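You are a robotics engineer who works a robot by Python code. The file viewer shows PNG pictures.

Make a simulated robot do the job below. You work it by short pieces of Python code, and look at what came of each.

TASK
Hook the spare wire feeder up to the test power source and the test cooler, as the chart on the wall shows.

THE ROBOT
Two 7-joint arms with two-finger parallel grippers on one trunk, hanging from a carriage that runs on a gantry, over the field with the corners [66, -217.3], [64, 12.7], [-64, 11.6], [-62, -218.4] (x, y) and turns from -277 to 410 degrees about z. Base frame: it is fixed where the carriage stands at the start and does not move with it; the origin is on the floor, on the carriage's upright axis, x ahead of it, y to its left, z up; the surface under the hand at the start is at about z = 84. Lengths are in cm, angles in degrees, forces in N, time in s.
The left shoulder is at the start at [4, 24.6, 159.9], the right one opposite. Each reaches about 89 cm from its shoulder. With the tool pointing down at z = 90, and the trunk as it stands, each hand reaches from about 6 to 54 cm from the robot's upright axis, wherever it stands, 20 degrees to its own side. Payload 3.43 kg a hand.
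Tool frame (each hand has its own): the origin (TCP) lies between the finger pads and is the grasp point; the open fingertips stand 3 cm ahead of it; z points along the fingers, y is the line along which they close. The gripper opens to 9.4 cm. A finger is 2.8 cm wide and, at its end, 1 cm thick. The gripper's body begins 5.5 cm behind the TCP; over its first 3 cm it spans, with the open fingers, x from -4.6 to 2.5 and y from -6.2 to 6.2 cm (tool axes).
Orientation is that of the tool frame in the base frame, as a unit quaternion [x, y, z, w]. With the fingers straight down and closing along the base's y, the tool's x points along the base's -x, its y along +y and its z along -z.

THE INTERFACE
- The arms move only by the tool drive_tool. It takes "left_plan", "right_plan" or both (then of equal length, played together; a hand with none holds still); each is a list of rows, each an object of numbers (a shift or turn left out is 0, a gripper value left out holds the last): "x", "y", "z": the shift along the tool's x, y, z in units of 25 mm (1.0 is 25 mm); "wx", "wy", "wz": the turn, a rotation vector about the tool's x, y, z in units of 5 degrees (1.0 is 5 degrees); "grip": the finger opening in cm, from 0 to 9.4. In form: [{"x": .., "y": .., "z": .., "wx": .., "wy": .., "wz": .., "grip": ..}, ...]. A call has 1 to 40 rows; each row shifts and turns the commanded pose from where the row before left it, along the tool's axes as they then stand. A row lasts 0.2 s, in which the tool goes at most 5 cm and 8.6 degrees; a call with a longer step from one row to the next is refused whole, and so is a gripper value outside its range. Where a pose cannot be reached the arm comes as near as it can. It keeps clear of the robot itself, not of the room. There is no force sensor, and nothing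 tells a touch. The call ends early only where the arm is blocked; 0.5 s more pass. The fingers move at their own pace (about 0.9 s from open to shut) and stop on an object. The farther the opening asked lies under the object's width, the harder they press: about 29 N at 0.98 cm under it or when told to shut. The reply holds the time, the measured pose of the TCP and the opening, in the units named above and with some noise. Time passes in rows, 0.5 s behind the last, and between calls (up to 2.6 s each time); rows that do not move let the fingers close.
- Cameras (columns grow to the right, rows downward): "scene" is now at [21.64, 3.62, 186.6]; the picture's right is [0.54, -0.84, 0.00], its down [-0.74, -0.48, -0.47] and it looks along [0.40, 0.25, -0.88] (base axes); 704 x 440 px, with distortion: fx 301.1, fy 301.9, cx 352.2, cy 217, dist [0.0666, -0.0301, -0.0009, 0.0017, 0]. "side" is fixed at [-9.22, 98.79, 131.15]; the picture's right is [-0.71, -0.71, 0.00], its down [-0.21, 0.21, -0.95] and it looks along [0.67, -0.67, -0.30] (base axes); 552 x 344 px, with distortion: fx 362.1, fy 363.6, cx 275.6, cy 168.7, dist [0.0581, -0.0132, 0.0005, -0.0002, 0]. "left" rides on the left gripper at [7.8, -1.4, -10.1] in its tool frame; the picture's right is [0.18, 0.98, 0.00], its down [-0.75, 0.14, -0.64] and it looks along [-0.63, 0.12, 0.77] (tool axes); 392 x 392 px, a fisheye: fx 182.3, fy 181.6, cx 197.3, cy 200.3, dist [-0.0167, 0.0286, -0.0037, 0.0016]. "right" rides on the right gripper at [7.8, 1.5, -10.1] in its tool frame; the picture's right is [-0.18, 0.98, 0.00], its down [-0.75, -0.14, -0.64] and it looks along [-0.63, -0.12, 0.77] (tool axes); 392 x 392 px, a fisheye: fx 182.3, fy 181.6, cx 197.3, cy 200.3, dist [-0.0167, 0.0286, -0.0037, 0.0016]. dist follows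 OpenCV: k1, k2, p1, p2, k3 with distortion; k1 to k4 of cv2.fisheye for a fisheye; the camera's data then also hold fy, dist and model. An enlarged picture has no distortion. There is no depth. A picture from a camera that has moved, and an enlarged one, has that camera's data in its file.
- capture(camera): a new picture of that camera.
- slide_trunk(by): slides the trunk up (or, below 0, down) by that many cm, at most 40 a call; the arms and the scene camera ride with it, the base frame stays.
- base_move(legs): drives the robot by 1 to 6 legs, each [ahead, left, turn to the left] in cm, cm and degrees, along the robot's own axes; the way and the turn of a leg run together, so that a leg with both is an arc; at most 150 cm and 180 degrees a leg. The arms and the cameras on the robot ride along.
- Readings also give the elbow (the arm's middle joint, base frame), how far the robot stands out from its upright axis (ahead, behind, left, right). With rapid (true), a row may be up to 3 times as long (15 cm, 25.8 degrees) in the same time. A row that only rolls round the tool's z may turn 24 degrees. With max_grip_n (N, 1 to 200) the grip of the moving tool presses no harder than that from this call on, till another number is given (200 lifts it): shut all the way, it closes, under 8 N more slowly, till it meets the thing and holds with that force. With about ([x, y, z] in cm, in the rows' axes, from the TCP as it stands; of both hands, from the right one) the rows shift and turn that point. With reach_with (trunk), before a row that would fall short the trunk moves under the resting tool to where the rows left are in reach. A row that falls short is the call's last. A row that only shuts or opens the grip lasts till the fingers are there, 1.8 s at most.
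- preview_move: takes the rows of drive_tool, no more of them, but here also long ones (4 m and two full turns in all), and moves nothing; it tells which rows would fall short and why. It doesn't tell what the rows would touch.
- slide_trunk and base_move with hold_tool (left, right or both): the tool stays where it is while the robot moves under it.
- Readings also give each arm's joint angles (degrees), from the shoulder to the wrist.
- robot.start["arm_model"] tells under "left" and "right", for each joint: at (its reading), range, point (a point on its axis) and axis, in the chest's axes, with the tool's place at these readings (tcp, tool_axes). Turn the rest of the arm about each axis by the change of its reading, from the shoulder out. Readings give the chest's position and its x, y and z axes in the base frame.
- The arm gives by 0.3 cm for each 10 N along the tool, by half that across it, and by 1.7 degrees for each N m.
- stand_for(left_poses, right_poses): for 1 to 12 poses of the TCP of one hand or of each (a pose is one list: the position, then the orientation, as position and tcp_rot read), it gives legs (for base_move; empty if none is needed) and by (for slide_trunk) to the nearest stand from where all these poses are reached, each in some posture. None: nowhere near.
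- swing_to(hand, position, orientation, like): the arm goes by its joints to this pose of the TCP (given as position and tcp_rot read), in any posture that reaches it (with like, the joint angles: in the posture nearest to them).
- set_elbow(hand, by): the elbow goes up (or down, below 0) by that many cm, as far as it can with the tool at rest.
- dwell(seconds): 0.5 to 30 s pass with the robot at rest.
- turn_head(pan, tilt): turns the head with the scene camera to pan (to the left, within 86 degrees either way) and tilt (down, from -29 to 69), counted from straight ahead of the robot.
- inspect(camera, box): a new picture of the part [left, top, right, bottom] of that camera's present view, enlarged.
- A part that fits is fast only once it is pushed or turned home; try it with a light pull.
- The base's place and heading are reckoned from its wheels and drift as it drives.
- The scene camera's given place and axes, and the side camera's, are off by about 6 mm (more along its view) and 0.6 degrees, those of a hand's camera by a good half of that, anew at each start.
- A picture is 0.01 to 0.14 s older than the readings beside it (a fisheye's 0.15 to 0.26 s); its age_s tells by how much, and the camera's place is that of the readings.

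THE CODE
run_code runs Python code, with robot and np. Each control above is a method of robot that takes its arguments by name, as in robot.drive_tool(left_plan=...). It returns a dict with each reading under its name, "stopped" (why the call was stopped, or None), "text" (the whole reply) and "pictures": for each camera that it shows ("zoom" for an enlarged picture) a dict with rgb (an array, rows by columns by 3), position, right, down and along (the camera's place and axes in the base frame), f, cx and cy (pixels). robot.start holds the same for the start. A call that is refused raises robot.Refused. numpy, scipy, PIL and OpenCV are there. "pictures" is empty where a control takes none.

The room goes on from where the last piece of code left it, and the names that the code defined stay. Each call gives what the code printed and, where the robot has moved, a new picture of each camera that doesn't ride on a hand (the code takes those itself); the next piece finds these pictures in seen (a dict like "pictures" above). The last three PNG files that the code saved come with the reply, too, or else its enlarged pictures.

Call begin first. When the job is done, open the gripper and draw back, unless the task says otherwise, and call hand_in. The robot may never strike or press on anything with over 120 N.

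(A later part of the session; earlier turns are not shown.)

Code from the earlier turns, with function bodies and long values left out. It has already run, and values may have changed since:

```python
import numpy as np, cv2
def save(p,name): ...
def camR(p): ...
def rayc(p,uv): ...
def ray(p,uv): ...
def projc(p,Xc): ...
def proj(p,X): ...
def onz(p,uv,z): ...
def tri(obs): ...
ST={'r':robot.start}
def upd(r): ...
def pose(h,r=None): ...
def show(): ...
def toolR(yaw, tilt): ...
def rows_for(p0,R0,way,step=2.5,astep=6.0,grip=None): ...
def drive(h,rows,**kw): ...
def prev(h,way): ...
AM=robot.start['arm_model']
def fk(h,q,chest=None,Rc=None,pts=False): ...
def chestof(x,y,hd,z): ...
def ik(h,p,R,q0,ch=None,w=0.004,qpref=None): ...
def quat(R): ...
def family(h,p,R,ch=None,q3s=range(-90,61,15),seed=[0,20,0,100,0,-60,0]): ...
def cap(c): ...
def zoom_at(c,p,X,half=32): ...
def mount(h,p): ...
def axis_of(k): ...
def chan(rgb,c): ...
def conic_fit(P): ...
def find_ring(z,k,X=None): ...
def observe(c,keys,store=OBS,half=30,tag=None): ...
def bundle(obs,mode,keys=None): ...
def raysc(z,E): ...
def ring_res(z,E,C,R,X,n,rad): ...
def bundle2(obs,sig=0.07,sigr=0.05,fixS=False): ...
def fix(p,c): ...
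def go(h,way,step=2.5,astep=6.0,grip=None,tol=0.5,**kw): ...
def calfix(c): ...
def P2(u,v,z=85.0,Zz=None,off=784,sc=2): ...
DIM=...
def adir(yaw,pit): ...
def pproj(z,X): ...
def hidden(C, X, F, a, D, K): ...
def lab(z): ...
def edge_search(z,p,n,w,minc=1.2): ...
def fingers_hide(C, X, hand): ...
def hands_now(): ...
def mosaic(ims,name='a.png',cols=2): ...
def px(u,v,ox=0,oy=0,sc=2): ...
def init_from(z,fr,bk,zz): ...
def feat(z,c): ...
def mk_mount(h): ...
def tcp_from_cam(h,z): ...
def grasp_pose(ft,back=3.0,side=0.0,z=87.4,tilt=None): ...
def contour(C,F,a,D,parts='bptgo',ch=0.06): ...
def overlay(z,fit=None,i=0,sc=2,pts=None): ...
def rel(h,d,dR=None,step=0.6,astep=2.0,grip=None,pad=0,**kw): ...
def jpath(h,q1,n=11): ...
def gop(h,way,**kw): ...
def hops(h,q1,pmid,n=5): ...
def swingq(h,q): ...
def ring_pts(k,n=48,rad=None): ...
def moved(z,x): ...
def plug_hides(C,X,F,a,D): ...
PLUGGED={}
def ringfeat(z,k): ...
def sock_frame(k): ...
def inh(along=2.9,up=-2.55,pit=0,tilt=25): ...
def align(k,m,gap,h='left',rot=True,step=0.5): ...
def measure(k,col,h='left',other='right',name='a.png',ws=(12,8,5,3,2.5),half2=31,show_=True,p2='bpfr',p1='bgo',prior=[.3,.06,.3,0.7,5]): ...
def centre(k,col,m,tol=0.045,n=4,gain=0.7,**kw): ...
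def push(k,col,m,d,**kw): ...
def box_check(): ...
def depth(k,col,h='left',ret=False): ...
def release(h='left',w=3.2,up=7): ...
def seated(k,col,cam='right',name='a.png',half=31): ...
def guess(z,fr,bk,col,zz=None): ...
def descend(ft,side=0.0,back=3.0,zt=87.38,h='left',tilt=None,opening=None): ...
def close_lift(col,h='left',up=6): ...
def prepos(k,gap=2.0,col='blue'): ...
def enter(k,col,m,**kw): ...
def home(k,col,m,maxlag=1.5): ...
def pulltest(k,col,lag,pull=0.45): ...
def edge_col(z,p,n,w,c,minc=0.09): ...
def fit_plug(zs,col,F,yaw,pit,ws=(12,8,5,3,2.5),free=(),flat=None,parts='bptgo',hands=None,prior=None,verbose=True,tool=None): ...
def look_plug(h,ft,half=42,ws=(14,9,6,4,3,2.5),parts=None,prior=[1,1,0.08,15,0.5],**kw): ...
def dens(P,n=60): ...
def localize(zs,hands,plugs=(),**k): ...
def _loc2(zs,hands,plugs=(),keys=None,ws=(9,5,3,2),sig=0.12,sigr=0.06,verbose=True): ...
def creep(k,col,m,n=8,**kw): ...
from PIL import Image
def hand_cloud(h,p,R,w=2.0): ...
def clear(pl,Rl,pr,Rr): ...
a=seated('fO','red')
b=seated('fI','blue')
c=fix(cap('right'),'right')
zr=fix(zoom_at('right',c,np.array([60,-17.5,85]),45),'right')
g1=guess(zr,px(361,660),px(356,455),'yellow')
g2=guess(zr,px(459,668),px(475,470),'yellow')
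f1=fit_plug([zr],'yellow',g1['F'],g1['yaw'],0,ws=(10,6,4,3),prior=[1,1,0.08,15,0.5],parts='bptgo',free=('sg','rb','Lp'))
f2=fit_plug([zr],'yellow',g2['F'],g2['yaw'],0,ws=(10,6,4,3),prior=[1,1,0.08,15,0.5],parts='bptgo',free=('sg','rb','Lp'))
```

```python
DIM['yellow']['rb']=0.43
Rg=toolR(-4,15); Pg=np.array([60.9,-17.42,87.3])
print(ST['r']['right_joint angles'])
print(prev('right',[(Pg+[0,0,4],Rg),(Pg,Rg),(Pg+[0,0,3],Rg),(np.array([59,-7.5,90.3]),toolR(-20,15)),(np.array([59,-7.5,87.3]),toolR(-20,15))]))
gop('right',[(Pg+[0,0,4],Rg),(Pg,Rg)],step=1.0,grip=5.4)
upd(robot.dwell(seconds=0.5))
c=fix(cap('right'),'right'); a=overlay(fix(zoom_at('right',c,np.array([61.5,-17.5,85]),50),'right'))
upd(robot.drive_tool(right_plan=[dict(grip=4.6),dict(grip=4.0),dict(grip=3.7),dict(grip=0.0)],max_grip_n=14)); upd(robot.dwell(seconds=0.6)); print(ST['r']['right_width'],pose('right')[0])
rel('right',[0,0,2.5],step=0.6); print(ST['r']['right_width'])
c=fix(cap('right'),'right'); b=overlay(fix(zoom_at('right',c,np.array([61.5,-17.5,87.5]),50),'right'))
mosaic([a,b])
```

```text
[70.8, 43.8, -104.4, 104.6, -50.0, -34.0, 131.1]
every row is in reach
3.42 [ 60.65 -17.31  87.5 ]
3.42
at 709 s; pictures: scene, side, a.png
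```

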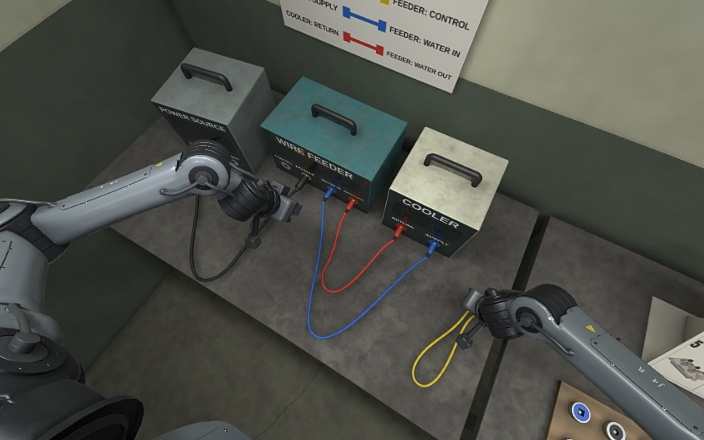

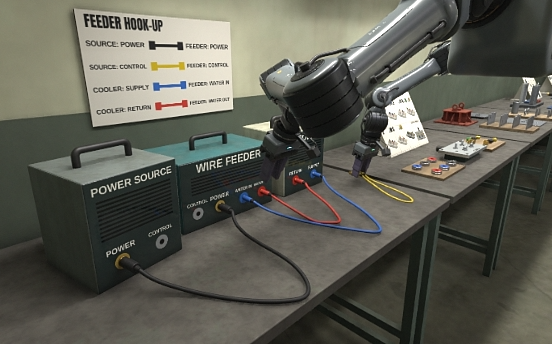

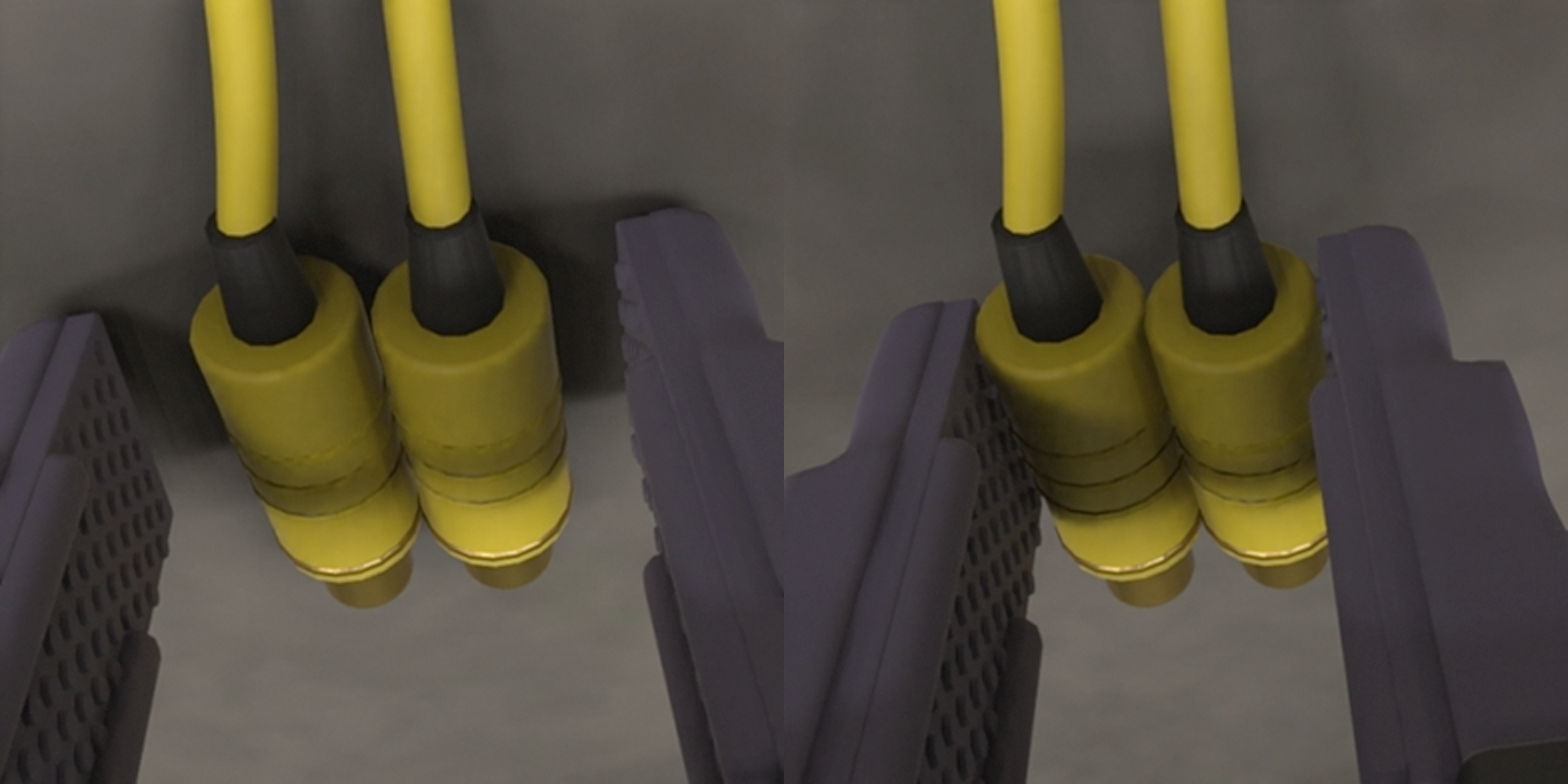

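```python
R1=toolR(-16,15)
gop('right',[(np.array([58.5,-6.5,90.3]),R1)],step=1.2,astep=3); upd(robot.dwell(seconds=0.6))
gop('right',[(np.array([58.5,-6.5,87.45]),R1)],step=0.6); upd(robot.dwell(seconds=0.6)); print(pose('right')[0])
upd(robot.drive_tool(right_plan=[dict(grip=3.8),dict(grip=4.3),dict(grip=4.8),dict(grip=5.2),dict(grip=5.2)]))
rel('right',[-0.8,0,7],step=1.0); upd(robot.dwell(seconds=0.5))
c=fix(cap('right'),'right'); zr=fix(zoom_at('right',c,np.array([59,-6.7,85]),45),'right')
gop('right',[(np.array([55,-18,101.]),toolR(20,20)),(np.array([52,-38,106.]),toolR(60,20))])
mosaic([overlay(zr)])
```

```text
[58.58 -6.48 87.58]
at 724 s; pictures: scene, side, a.png
```

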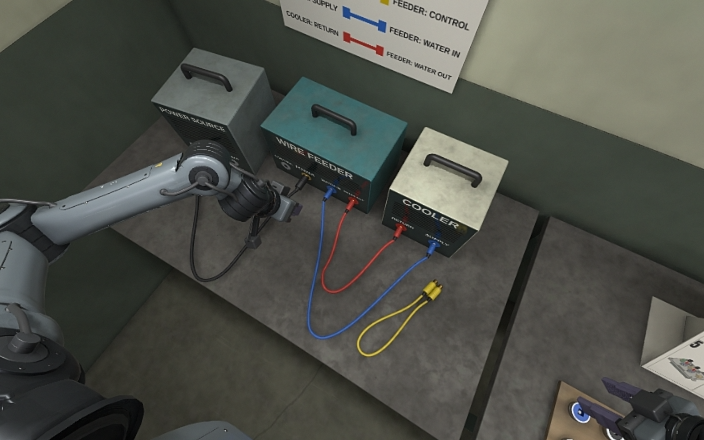

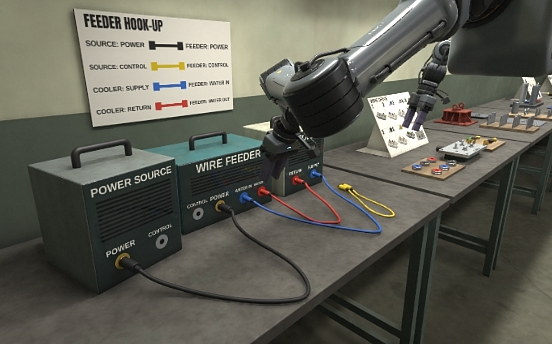

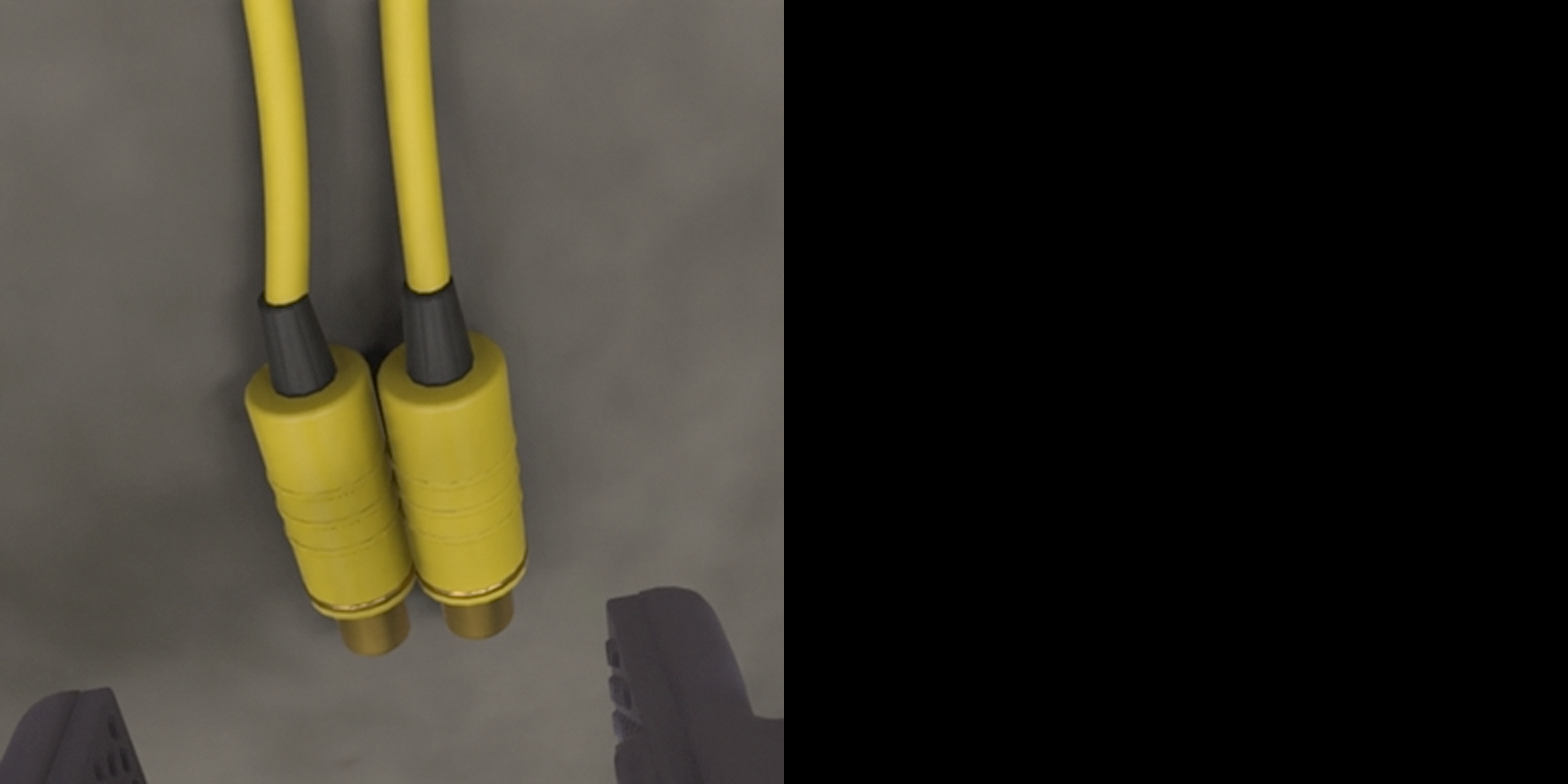

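```python
g1=guess(zr,px(361,588),px(305,372),'yellow'); g2=guess(zr,px(470,574),px(441,362),'yellow')
Fm=(g1['F']+g2['F'])/2; yw=(g1['yaw']+g2['yaw'])/2; print(Fm,yw)
Rg=toolR(yw,20); Pg=Fm-adir(yw,0)*(1.9+1.0); Pg[2]=87.35
way=[(np.array([56,12,101.]),toolR(-10,22)),(Pg+[0,0,8],Rg),(Pg+[0,0,4],Rg)]
print(prev('left',way+[(Pg,Rg)]))
gop('left',way,grip=5.4); upd(robot.dwell(seconds=0.8)); print(ST['r']['left_joint angles'],pose('left')[0],Pg)
c=fix(cap('left'),'left'); zl=fix(zoom_at('left',c,Fm-adir(yw,0)*1.5,45),'left')
mosaic([overlay(zl,pts=np.array([g1['F'],g2['F'],g1['F']-3.6*g1['a'],g2['F']-3.6*g2['a']]))])
```

```text
guess [61.16 -8.34 84.9 ] -16.0 3.82
guess [61.77 -6.66 84.9 ] -17.6 3.68
[61.46 -7.5  84.9 ] -16.799766257991287
every row is in reach
[56.7, 3.4, -93.1, 76.8, -58.7, -46.6, 132.5] [58.68 -6.7  91.75] [58.69 -6.66 87.35]
at 729 s; pictures: scene, side, a.png
```

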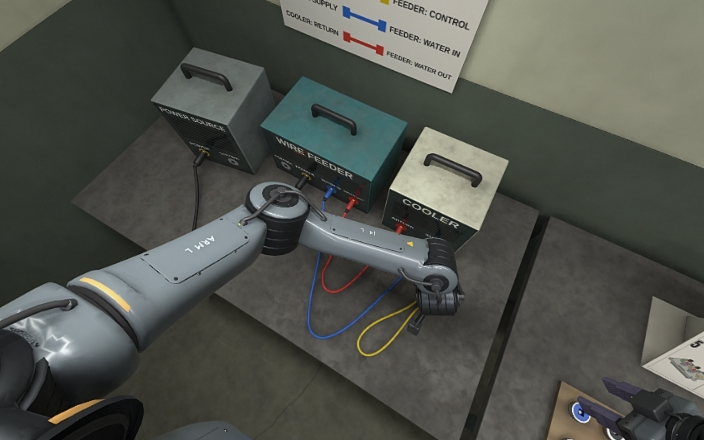

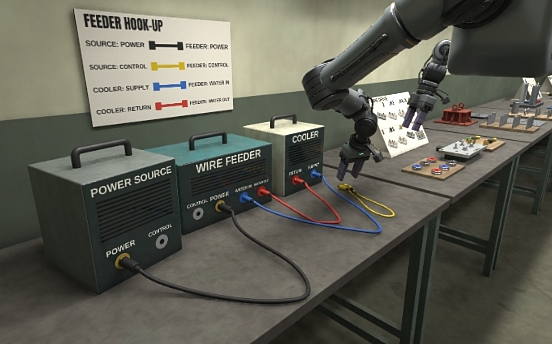

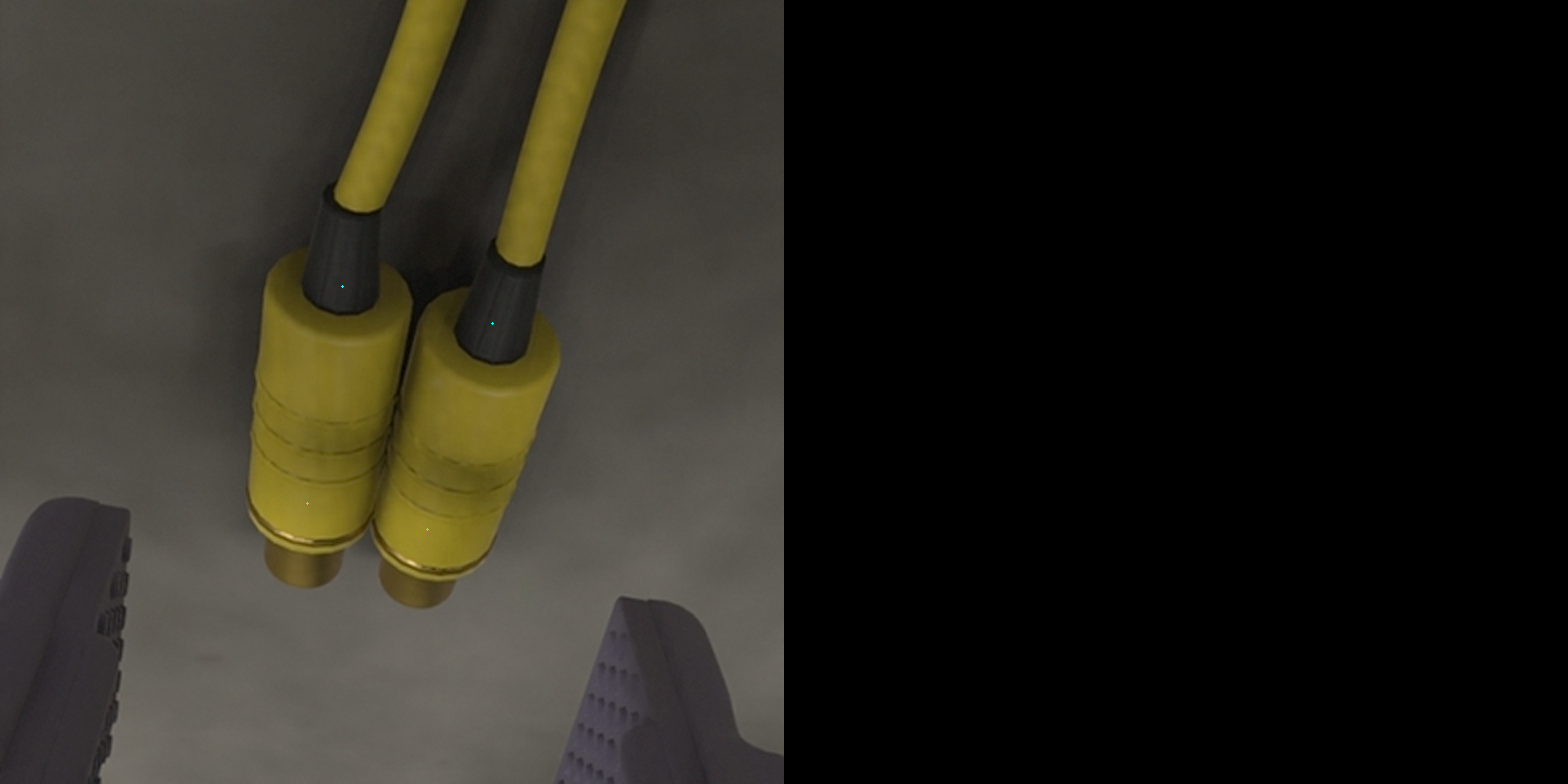

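```python
p,R=pose('left'); rel('left',[0,0,87.4-p[2]],step=0.8); upd(robot.dwell(seconds=0.6)); print(pose('left')[0])
upd(robot.drive_tool(left_plan=[dict(grip=4.6),dict(grip=4.0),dict(grip=3.7),dict(grip=0.0)],max_grip_n=14)); upd(robot.dwell(seconds=0.6)); print(ST['r']['left_width'])
rel('left',[0,0,3],step=0.7); print(ST['r']['left_width'])
gop('left',[(np.array([55,-4,100.]),toolR(-12,20)),(np.array([54,-2,107.]),toolR(-10,20))],step=1.5); upd(robot.dwell(seconds=0.8)); print(ST['r']['left_width'],ST['r']['chest position'])
sd=fix(cap('side'),'side'); zsd=fix(zoom_at('side',sd,np.array([48,0,95]),55),'side')
c=fix(cap('left'),'left'); t,R=tcp_from_cam('left',c); zl=fix(zoom_at('left',c,t+R@np.array([0,0,3.]),50),'left')
mosaic([overlay(zl),np.array(Image.fromarray(zsd['rgb']).resize((784,489)))])
```

```text
[58.78 -6.92 87.33]
3.44
3.46
3.46 [14.2, 1.49, 141.92]
at 746 s; pictures: scene, side, a.png
```

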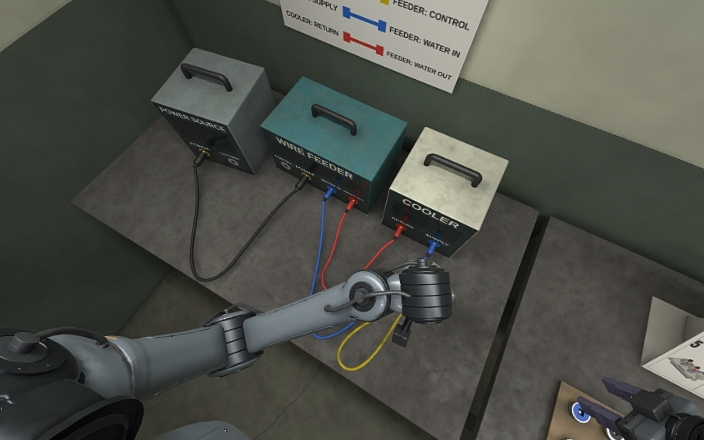

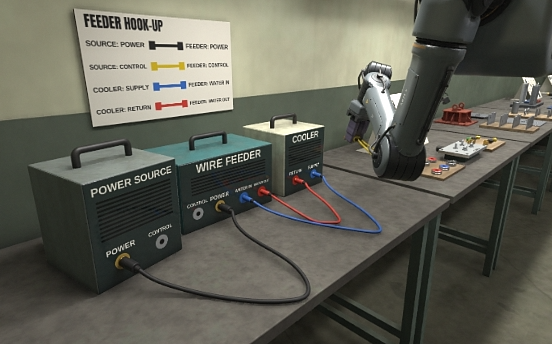

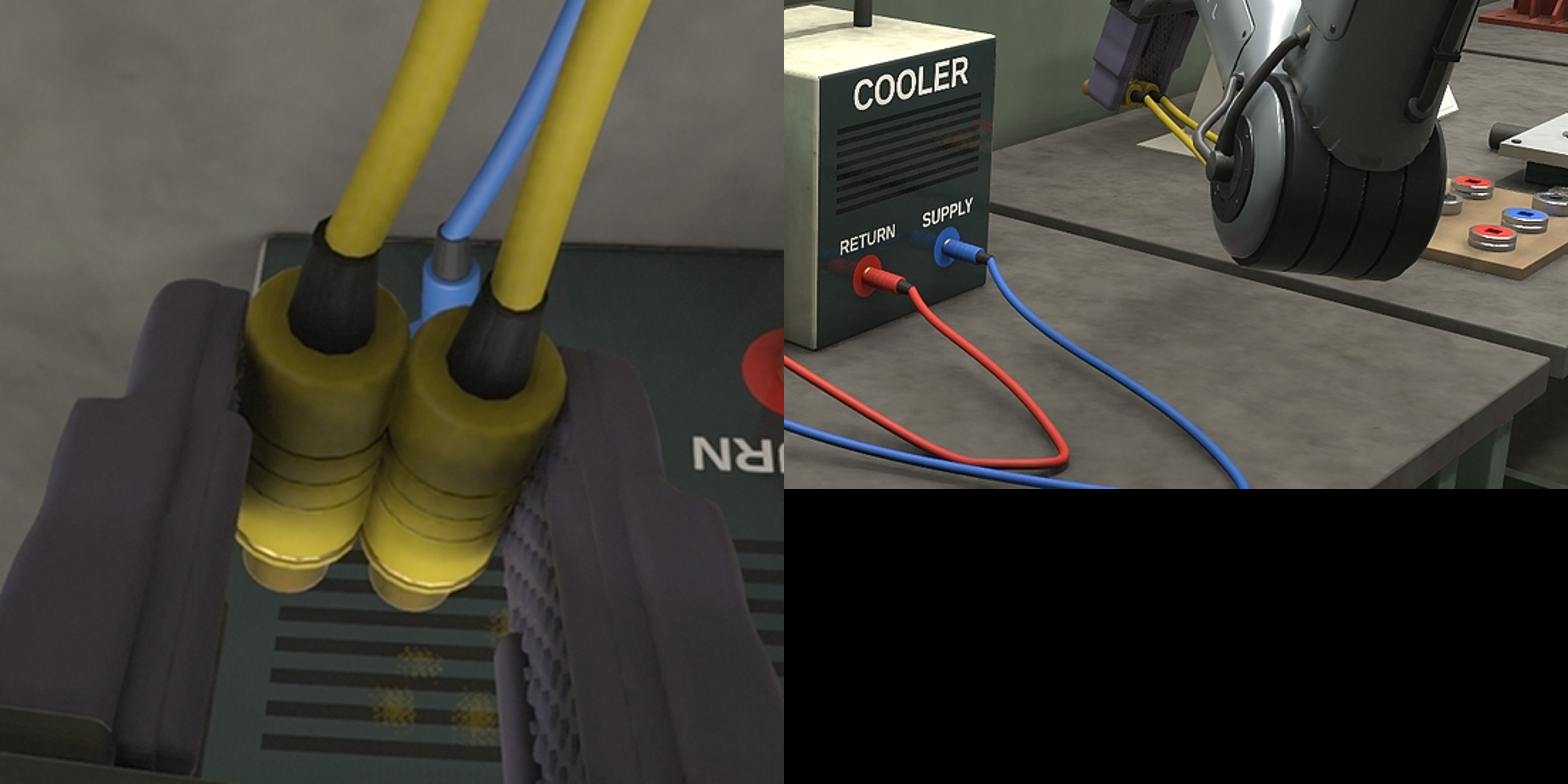

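```python
print(ST['r']['left_joint angles'],ST['r']['left_elbow'],pose('left')[0])
way=[(np.array([56,20,105.]),toolR(-8,20)),(np.array([56,50.5,104.]),toolR(0,20))]
print(prev('left',way+[(np.array([59.5,50.5,90.]),toolR(0,20)),(np.array([59.5,50.5,87.4]),toolR(0,20))]))
print(np.round(AM['left']['range']))
for P_ in ((54,-2,107),(56,20,105),(56,50.5,104),(59.5,50.5,87.4)):
    out=family('left',np.array(P_,float),toolR(-5,20),seed=[20,35,-38,97,-53,-50,73]); print(P_,[(round(a),np.round(q).astype(int).tolist()) for a,q in out])
```

```text
[10.1, -0.3, -42.6, 114.0, -16.1, -105.1, 48.2] [26.41, 24.0, 108.83] [ 54.19  -1.9  107.  ]
every row is in reach
[[ -66.  170.]
 [ -23.  147.]
 [-147.  147.]
 [   2.  144.]
 [ -84.   84.]
 [-115.  115.]
 [-172.  172.]]
(54, -2, 107) [(8, [12, 1, -45, 113, -14, -107, 53]), (5, [6, -12, -30, 111, -51, -110, 72])]
(56, 20, 105) [(8, [71, 48, -90, 123, -76, -37, 155]), (15, [-7, -7, 0, 126, -27, -100, 19]), (1, [-3, -22, 15, 124, -61, -104, 33])]
(56, 50.5, 104) [(35, [66, 88, -90, 109, -48, -12, 100]), (35, [52, 88, -75, 109, -48, -12, 100]), (35, [37, 88, -60, 109, -49, -13, 100]), (35, [23, 88, -45, 108, -49, -13, 99]), (33, [9, 87, -30, 108, -51, -13, 99]), (31, [-4, 84, -15, 108, -53, -15, 98]), (22, [-12, 76, 0, 107, -62, -19, 93]), (1, [-6, 55, 15, 104, -83, -32, 84]), (11, [22, -12, 60, 110, -27, -104, -39])]
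(59.5, 50.5, 87.4) [(56, [48, 68, -90, 82, -28, -10, 92]), (52, [37, 68, -75, 82, -32, -12, 87]), (48, [27, 66, -60, 81, -36, -15, 83]), (44, [17, 63, -45, 80, -40, -18, 77]), (40, [9, 59, -30, 80, -44, -22, 71]), (35, [3, 52, -15, 79, -49, -28, 62]), (30, [0, 42, 0, 77, -54, -36, 52]), (27, [0, 31, 15, 77, -57, -47, 39]), (28, [3, 19, 30, 77, -56, -59, 21]), (27, [8, 4, 45, 80, -42, -71, -9]), (12, [27, -11, 60, 80, 39, -72, -102])]
at 748 s; pictures: scene, side
```

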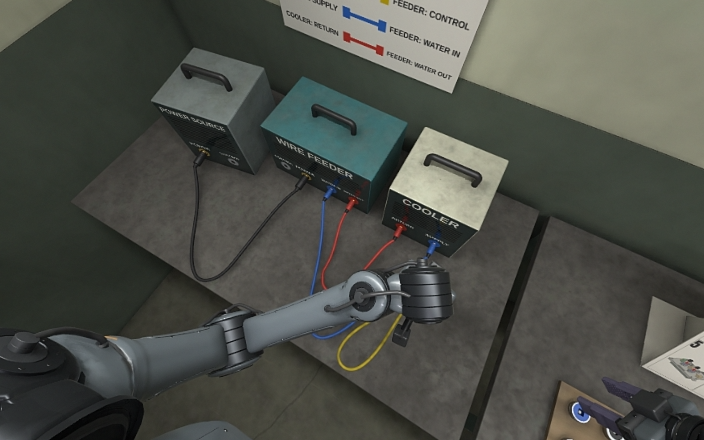

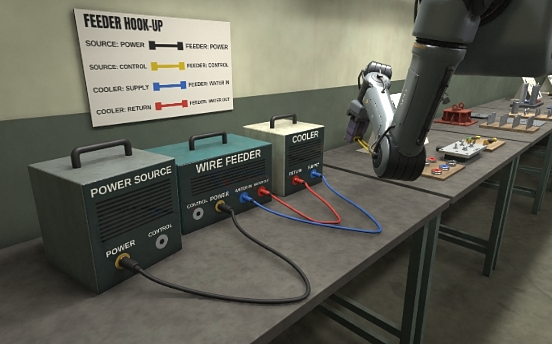

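```python
r=upd(robot.slide_trunk(by=12,hold_tool='left')); print(r['stopped'],r['left_joint angles'],r['left_elbow'],r['left_position'],r['chest position'],r['left_width'])
out=family('left',pose('left')[0],pose('left')[1],seed=[20,35,-38,97,-53,-50,73],q3s=range(-105,31,10)); print([(round(a),np.round(q).astype(int).tolist()) for a,q in out])
```

```text
None [11.5, 8.3, -50.9, 101.2, -15.2, -86.6, 57.2] [26.79, 28.74, 121.07] [54.16, -1.92, 106.99] [14.34, 1.69, 153.67] 3.46
[(8, [68, 7, -105, 95, -68, -43, 164]), (11, [60, 9, -95, 94, -73, -49, 158]), (6, [52, 10, -85, 93, -78, -56, 152]), (3, [44, 10, -75, 92, -81, -63, 146]), (1, [36, 8, -65, 91, -83, -70, 139]), (1, [28, 6, -55, 92, -83, -78, 128])]
at 753 s; pictures: scene, side
```

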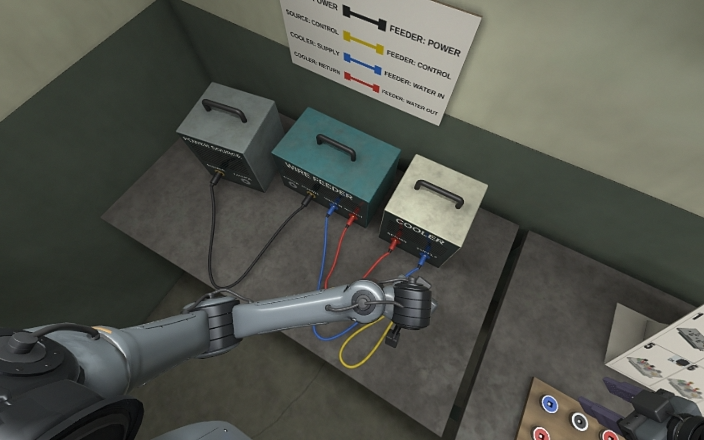

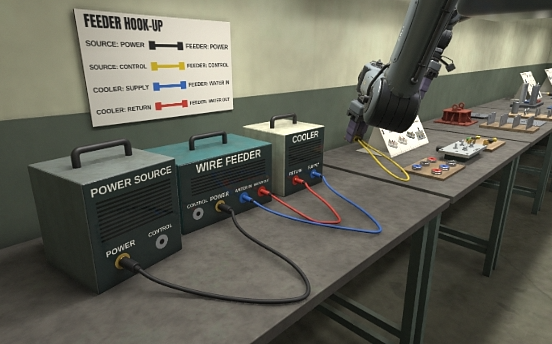

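```python
X,res=tri([(fix(seen['scene'],'scene'),(349,367)),(fix(seen['side'],'side'),(407,177))]); print('apex',X,res)
gop('left',[(np.array([58,4,103.5]),toolR(-12,20))],step=1.5); r=ST['r']; print(r['left_joint angles'],r['left_elbow'])
r=upd(robot.set_elbow(hand='left',by=14)); print(r['stopped'],r['left_joint angles'],r['left_elbow'],r['left_position'],r['left_width'])
```

```text
apex [32.79  3.3  98.05] [0.21 0.21]
[8.6, 10.4, -40.0, 97.1, -19.9, -78.7, 49.6] [25.74, 30.05, 120.71]
None [55.7, 20.1, -92.3, 92.0, -59.4, -48.1, 135.8] [45.19, 34.64, 135.18] [57.73, 4.04, 103.54] 3.46
at 759 s; pictures: scene, side
```

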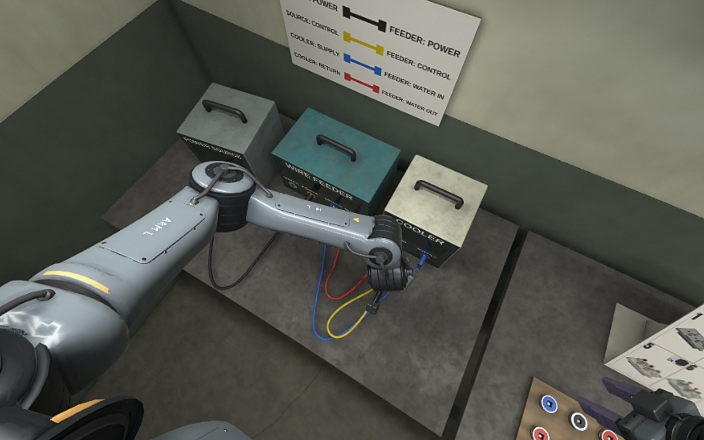

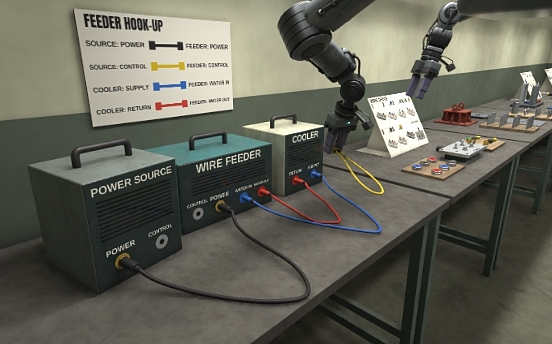

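```python
gop('left',[(np.array([58,20,101.]),toolR(-8,20)),(np.array([58,50,100.]),toolR(0,20))],step=2.0); r=ST['r']; print(r['left_joint angles'],r['left_elbow'],r['left_width'])
r=upd(robot.slide_trunk(by=142.2-ST['r']['chest position'][2],hold_tool='left')); print(r['stopped'],r['left_joint angles'],r['left_elbow'],r['left_position'],r['right_position'],r['chest position'],r['left_width'])
```

```text
[54.8, 70.1, -100.4, 87.0, -25.6, -13.4, 100.0] [29.71, 56.97, 145.17] 3.46
None [64.9, 81.3, -94.4, 102.2, -42.3, -15.4, 104.5] [25.58, 59.15, 138.92] [58.22, 50.0, 100.07] [51.91, -37.91, 106.53] [14.21, 1.53, 142.64] 3.46
at 769 s; pictures: scene, side
```

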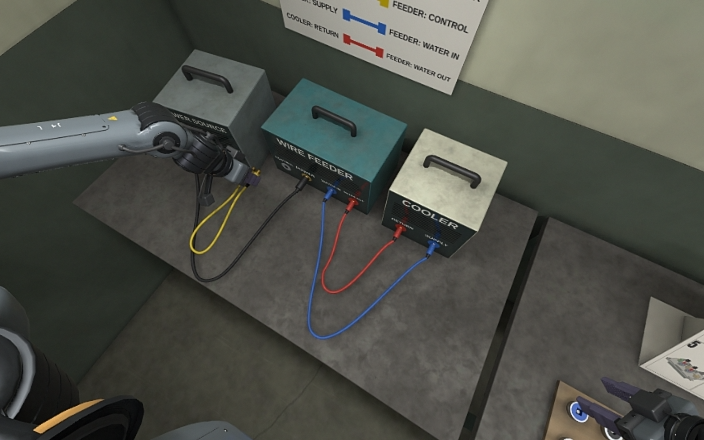

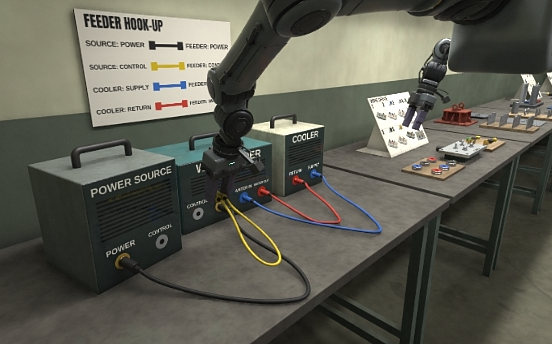

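```python
R1=toolR(9,20)
gop('left',[(np.array([58.5,50,96.]),R1),(np.array([60.3,50.2,89.5]),R1)],step=1.0,astep=3); upd(robot.dwell(seconds=0.6))
p,R=pose('left'); rel('left',[0,0,87.42-p[2]],step=0.5); upd(robot.dwell(seconds=0.6)); print(pose('left')[0])
upd(robot.drive_tool(left_plan=[dict(grip=3.8),dict(grip=4.3),dict(grip=4.8),dict(grip=5.2),dict(grip=5.2)]))
rel('left',[-2,0,6],step=1.0)
gop('left',[(np.array([53,51,99.]),toolR(5,5))]); upd(robot.dwell(seconds=0.5))
c=fix(cap('left'),'left'); zl=fix(zoom_at('left',c,np.array([52,50,85]),110),'left')
sd=fix(cap('side'),'side'); zsd=fix(zoom_at('side',sd,np.array([50,50,85]),50),'side')
mosaic([overlay(zl),np.array(Image.fromarray(zsd['rgb']).resize((784,489)))])
```

```text
[60.27 50.08 87.31]
at 782 s; pictures: scene, side, a.png
```

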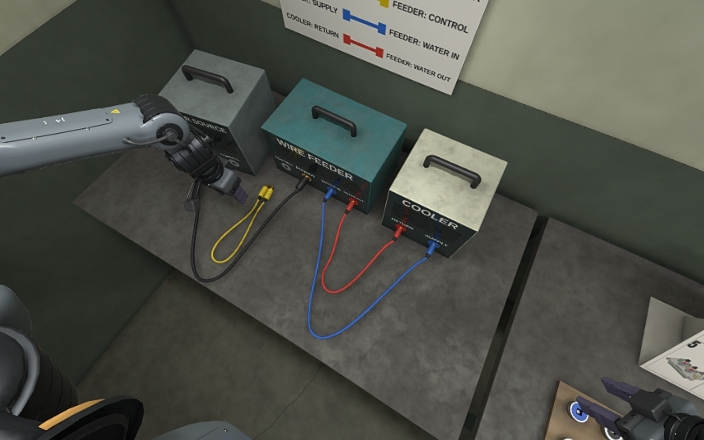

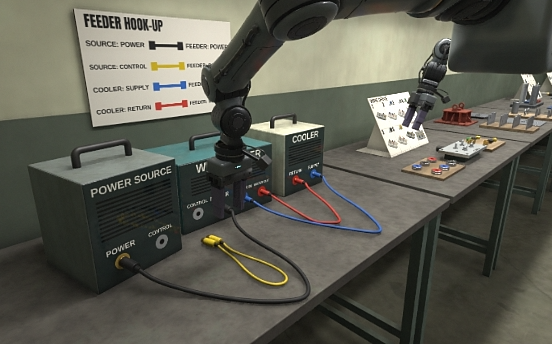

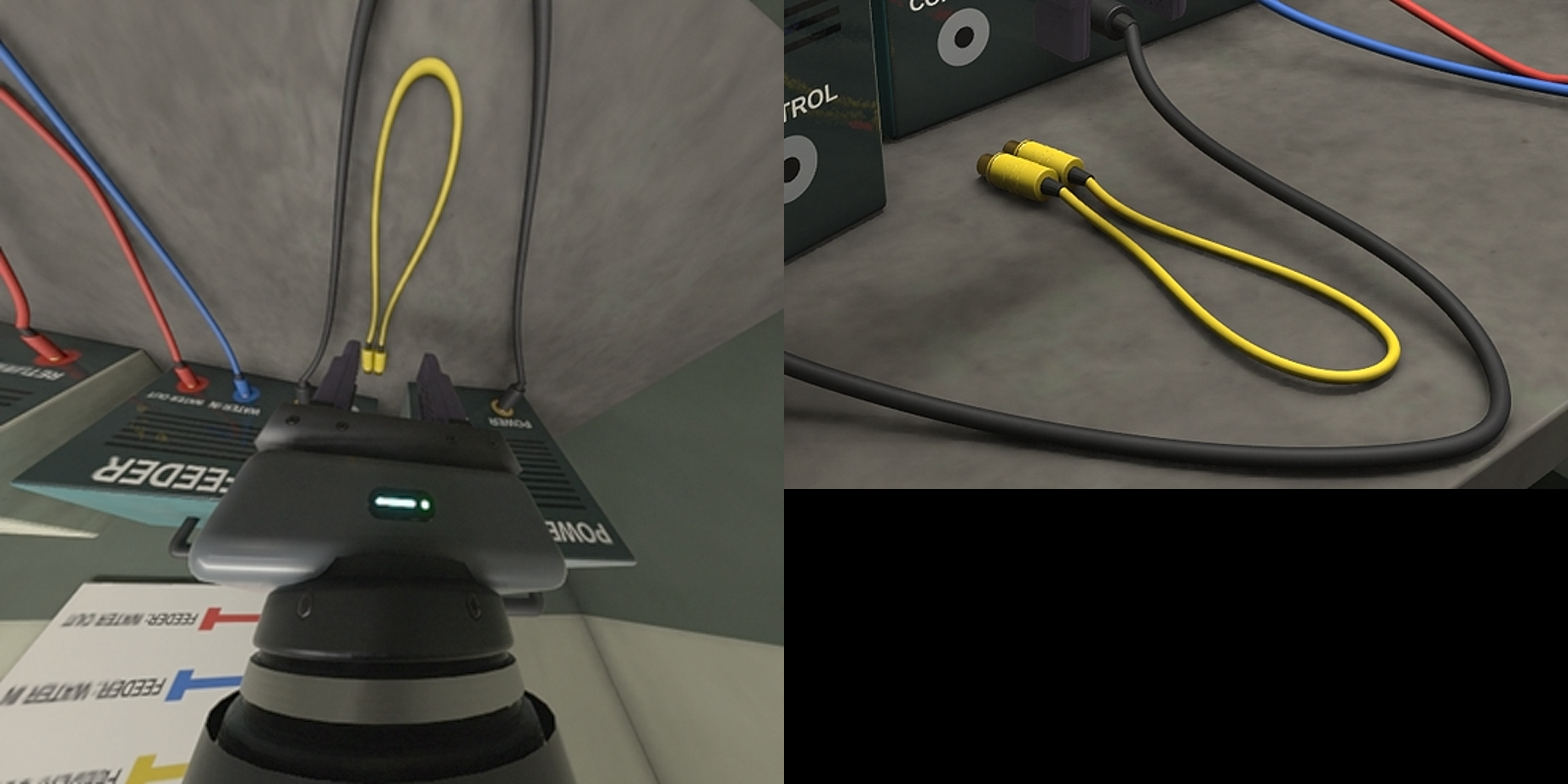

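```python
Ls=[(383,342),(387,315),(400,285),(420,247),(440,205),(454,160),(458,115),(448,78),(428,65)]
Rs=[(372,340),(376,300),(376,250),(377,200),(382,150),(394,100),(410,72)]
PL=np.array([onz(zl,px(*u),84.35) for u in Ls]); PR=np.array([onz(zl,px(*u),84.35) for u in Rs]); print(np.round(PL,1)); print(np.round(PR,1))
mosaic([overlay(zl,pts=np.vstack([PL,PR])),overlay(zsd,pts=np.vstack([PL,PR]),sc=1)])
```

```text
[[58.2 51.  84.4]
 [54.1 50.5 84.4]
 [50.2 51.1 84.4]
 [46.1 52.1 84.4]
 [42.7 52.7 84.4]
 [39.9 52.7 84.4]
 [37.9 51.9 84.4]
 [36.8 50.5 84.4]
 [36.8 48.9 84.4]]
[[58.3 49.3 84.4]
 [52.7 48.7 84.4]
 [47.7 47.6 84.4]
 [44.  46.9 84.4]
 [41.1 46.7 84.4]
 [38.7 47.  84.4]
 [37.3 47.8 84.4]]
at 782 s; pictures: a.png
```

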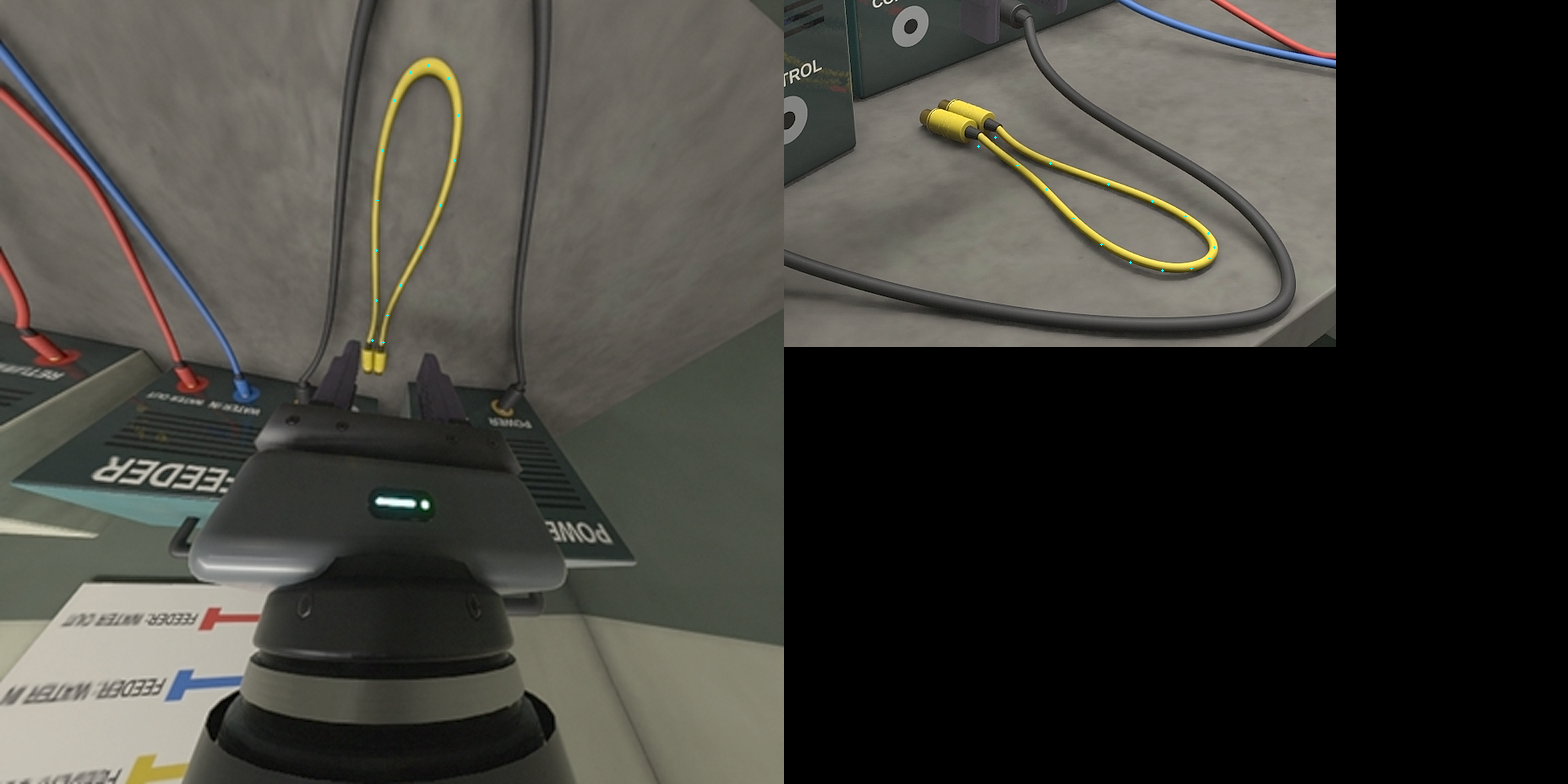

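```python
R0=toolR(-13,0)
gop('left',[(np.array([49,51.4,92.]),R0),(np.array([49,51.4,89.]),R0)],step=1.2,grip=2.3); upd(robot.dwell(seconds=0.7))
p,R=pose('left'); rel('left',[49-p[0],51.4-p[1],87.16-p[2]],step=0.5); upd(robot.dwell(seconds=0.5)); print(pose('left')[0])
c=fix(cap('left'),'left'); a=overlay(fix(zoom_at('left',c,np.array([49,51.4,84.4]),50),'left'))
upd(robot.drive_tool(left_plan=[dict(grip=1.6),dict(grip=1.1),dict(grip=0.0)],max_grip_n=10)); upd(robot.dwell(seconds=0.6)); print(ST['r']['left_width'])
gop('left',[(np.array([47.5,53,87.5]),toolR(0,0)),(np.array([42.5,53,87.4]),toolR(18,0))],step=0.5,astep=2); upd(robot.dwell(seconds=0.8))
sd=fix(cap('side'),'side'); zsd=fix(zoom_at('side',sd,np.array([50,50,85]),50),'side')
mosaic([a,np.array(Image.fromarray(zsd['rgb']).resize((784,489)))])
```

```text
[48.93 51.44 87.27]
0.53
at 794 s; pictures: scene, side, a.png
```

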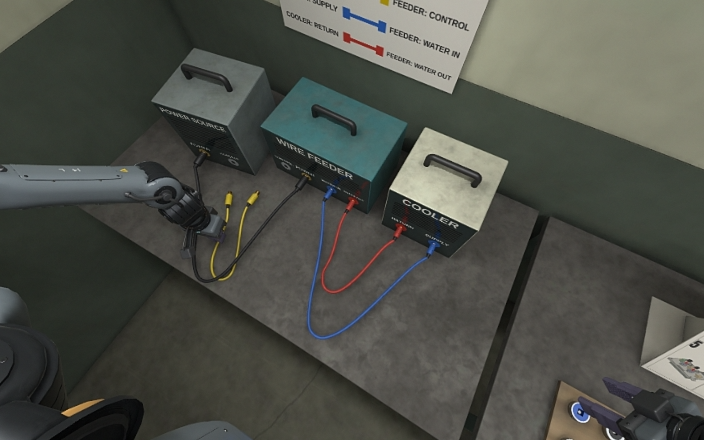

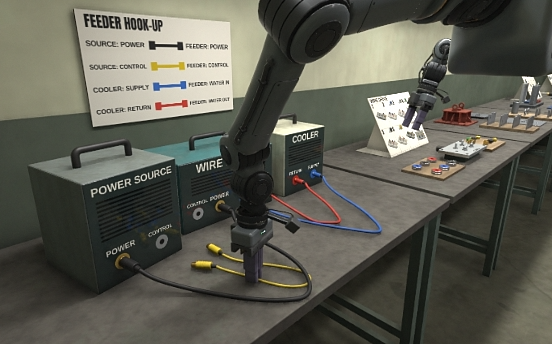

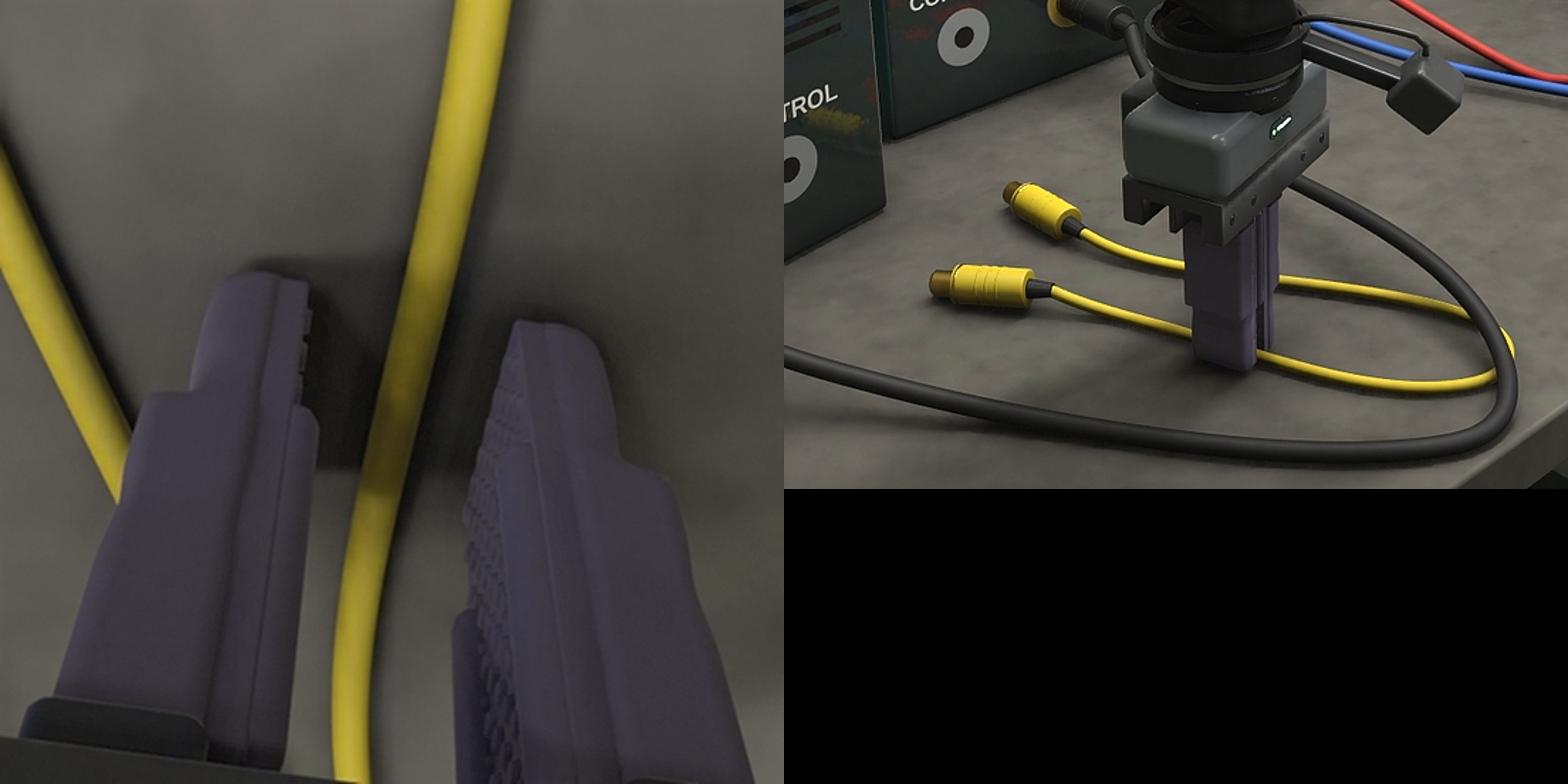

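```python
upd(robot.drive_tool(left_plan=[dict(grip=0.9),dict(grip=1.3),dict(grip=1.8),dict(grip=2.3),dict(grip=2.3)])); upd(robot.dwell(seconds=1.0))
rel('left',[0,0,6],step=1.0)
gop('left',[(np.array([57,52,96.]),toolR(8,12))],grip=5.0); upd(robot.dwell(seconds=1.0))
c=fix(cap('left'),'left'); zl=fix(zoom_at('left',c,np.array([57,52,85]),60),'left')
sd=fix(cap('side'),'side'); zsd=fix(zoom_at('side',sd,np.array([50,50,85]),50),'side')
mosaic([overlay(zl),np.array(Image.fromarray(zsd['rgb']).resize((784,489)))])
```

```text
at 800 s; pictures: scene, side, a.png
```

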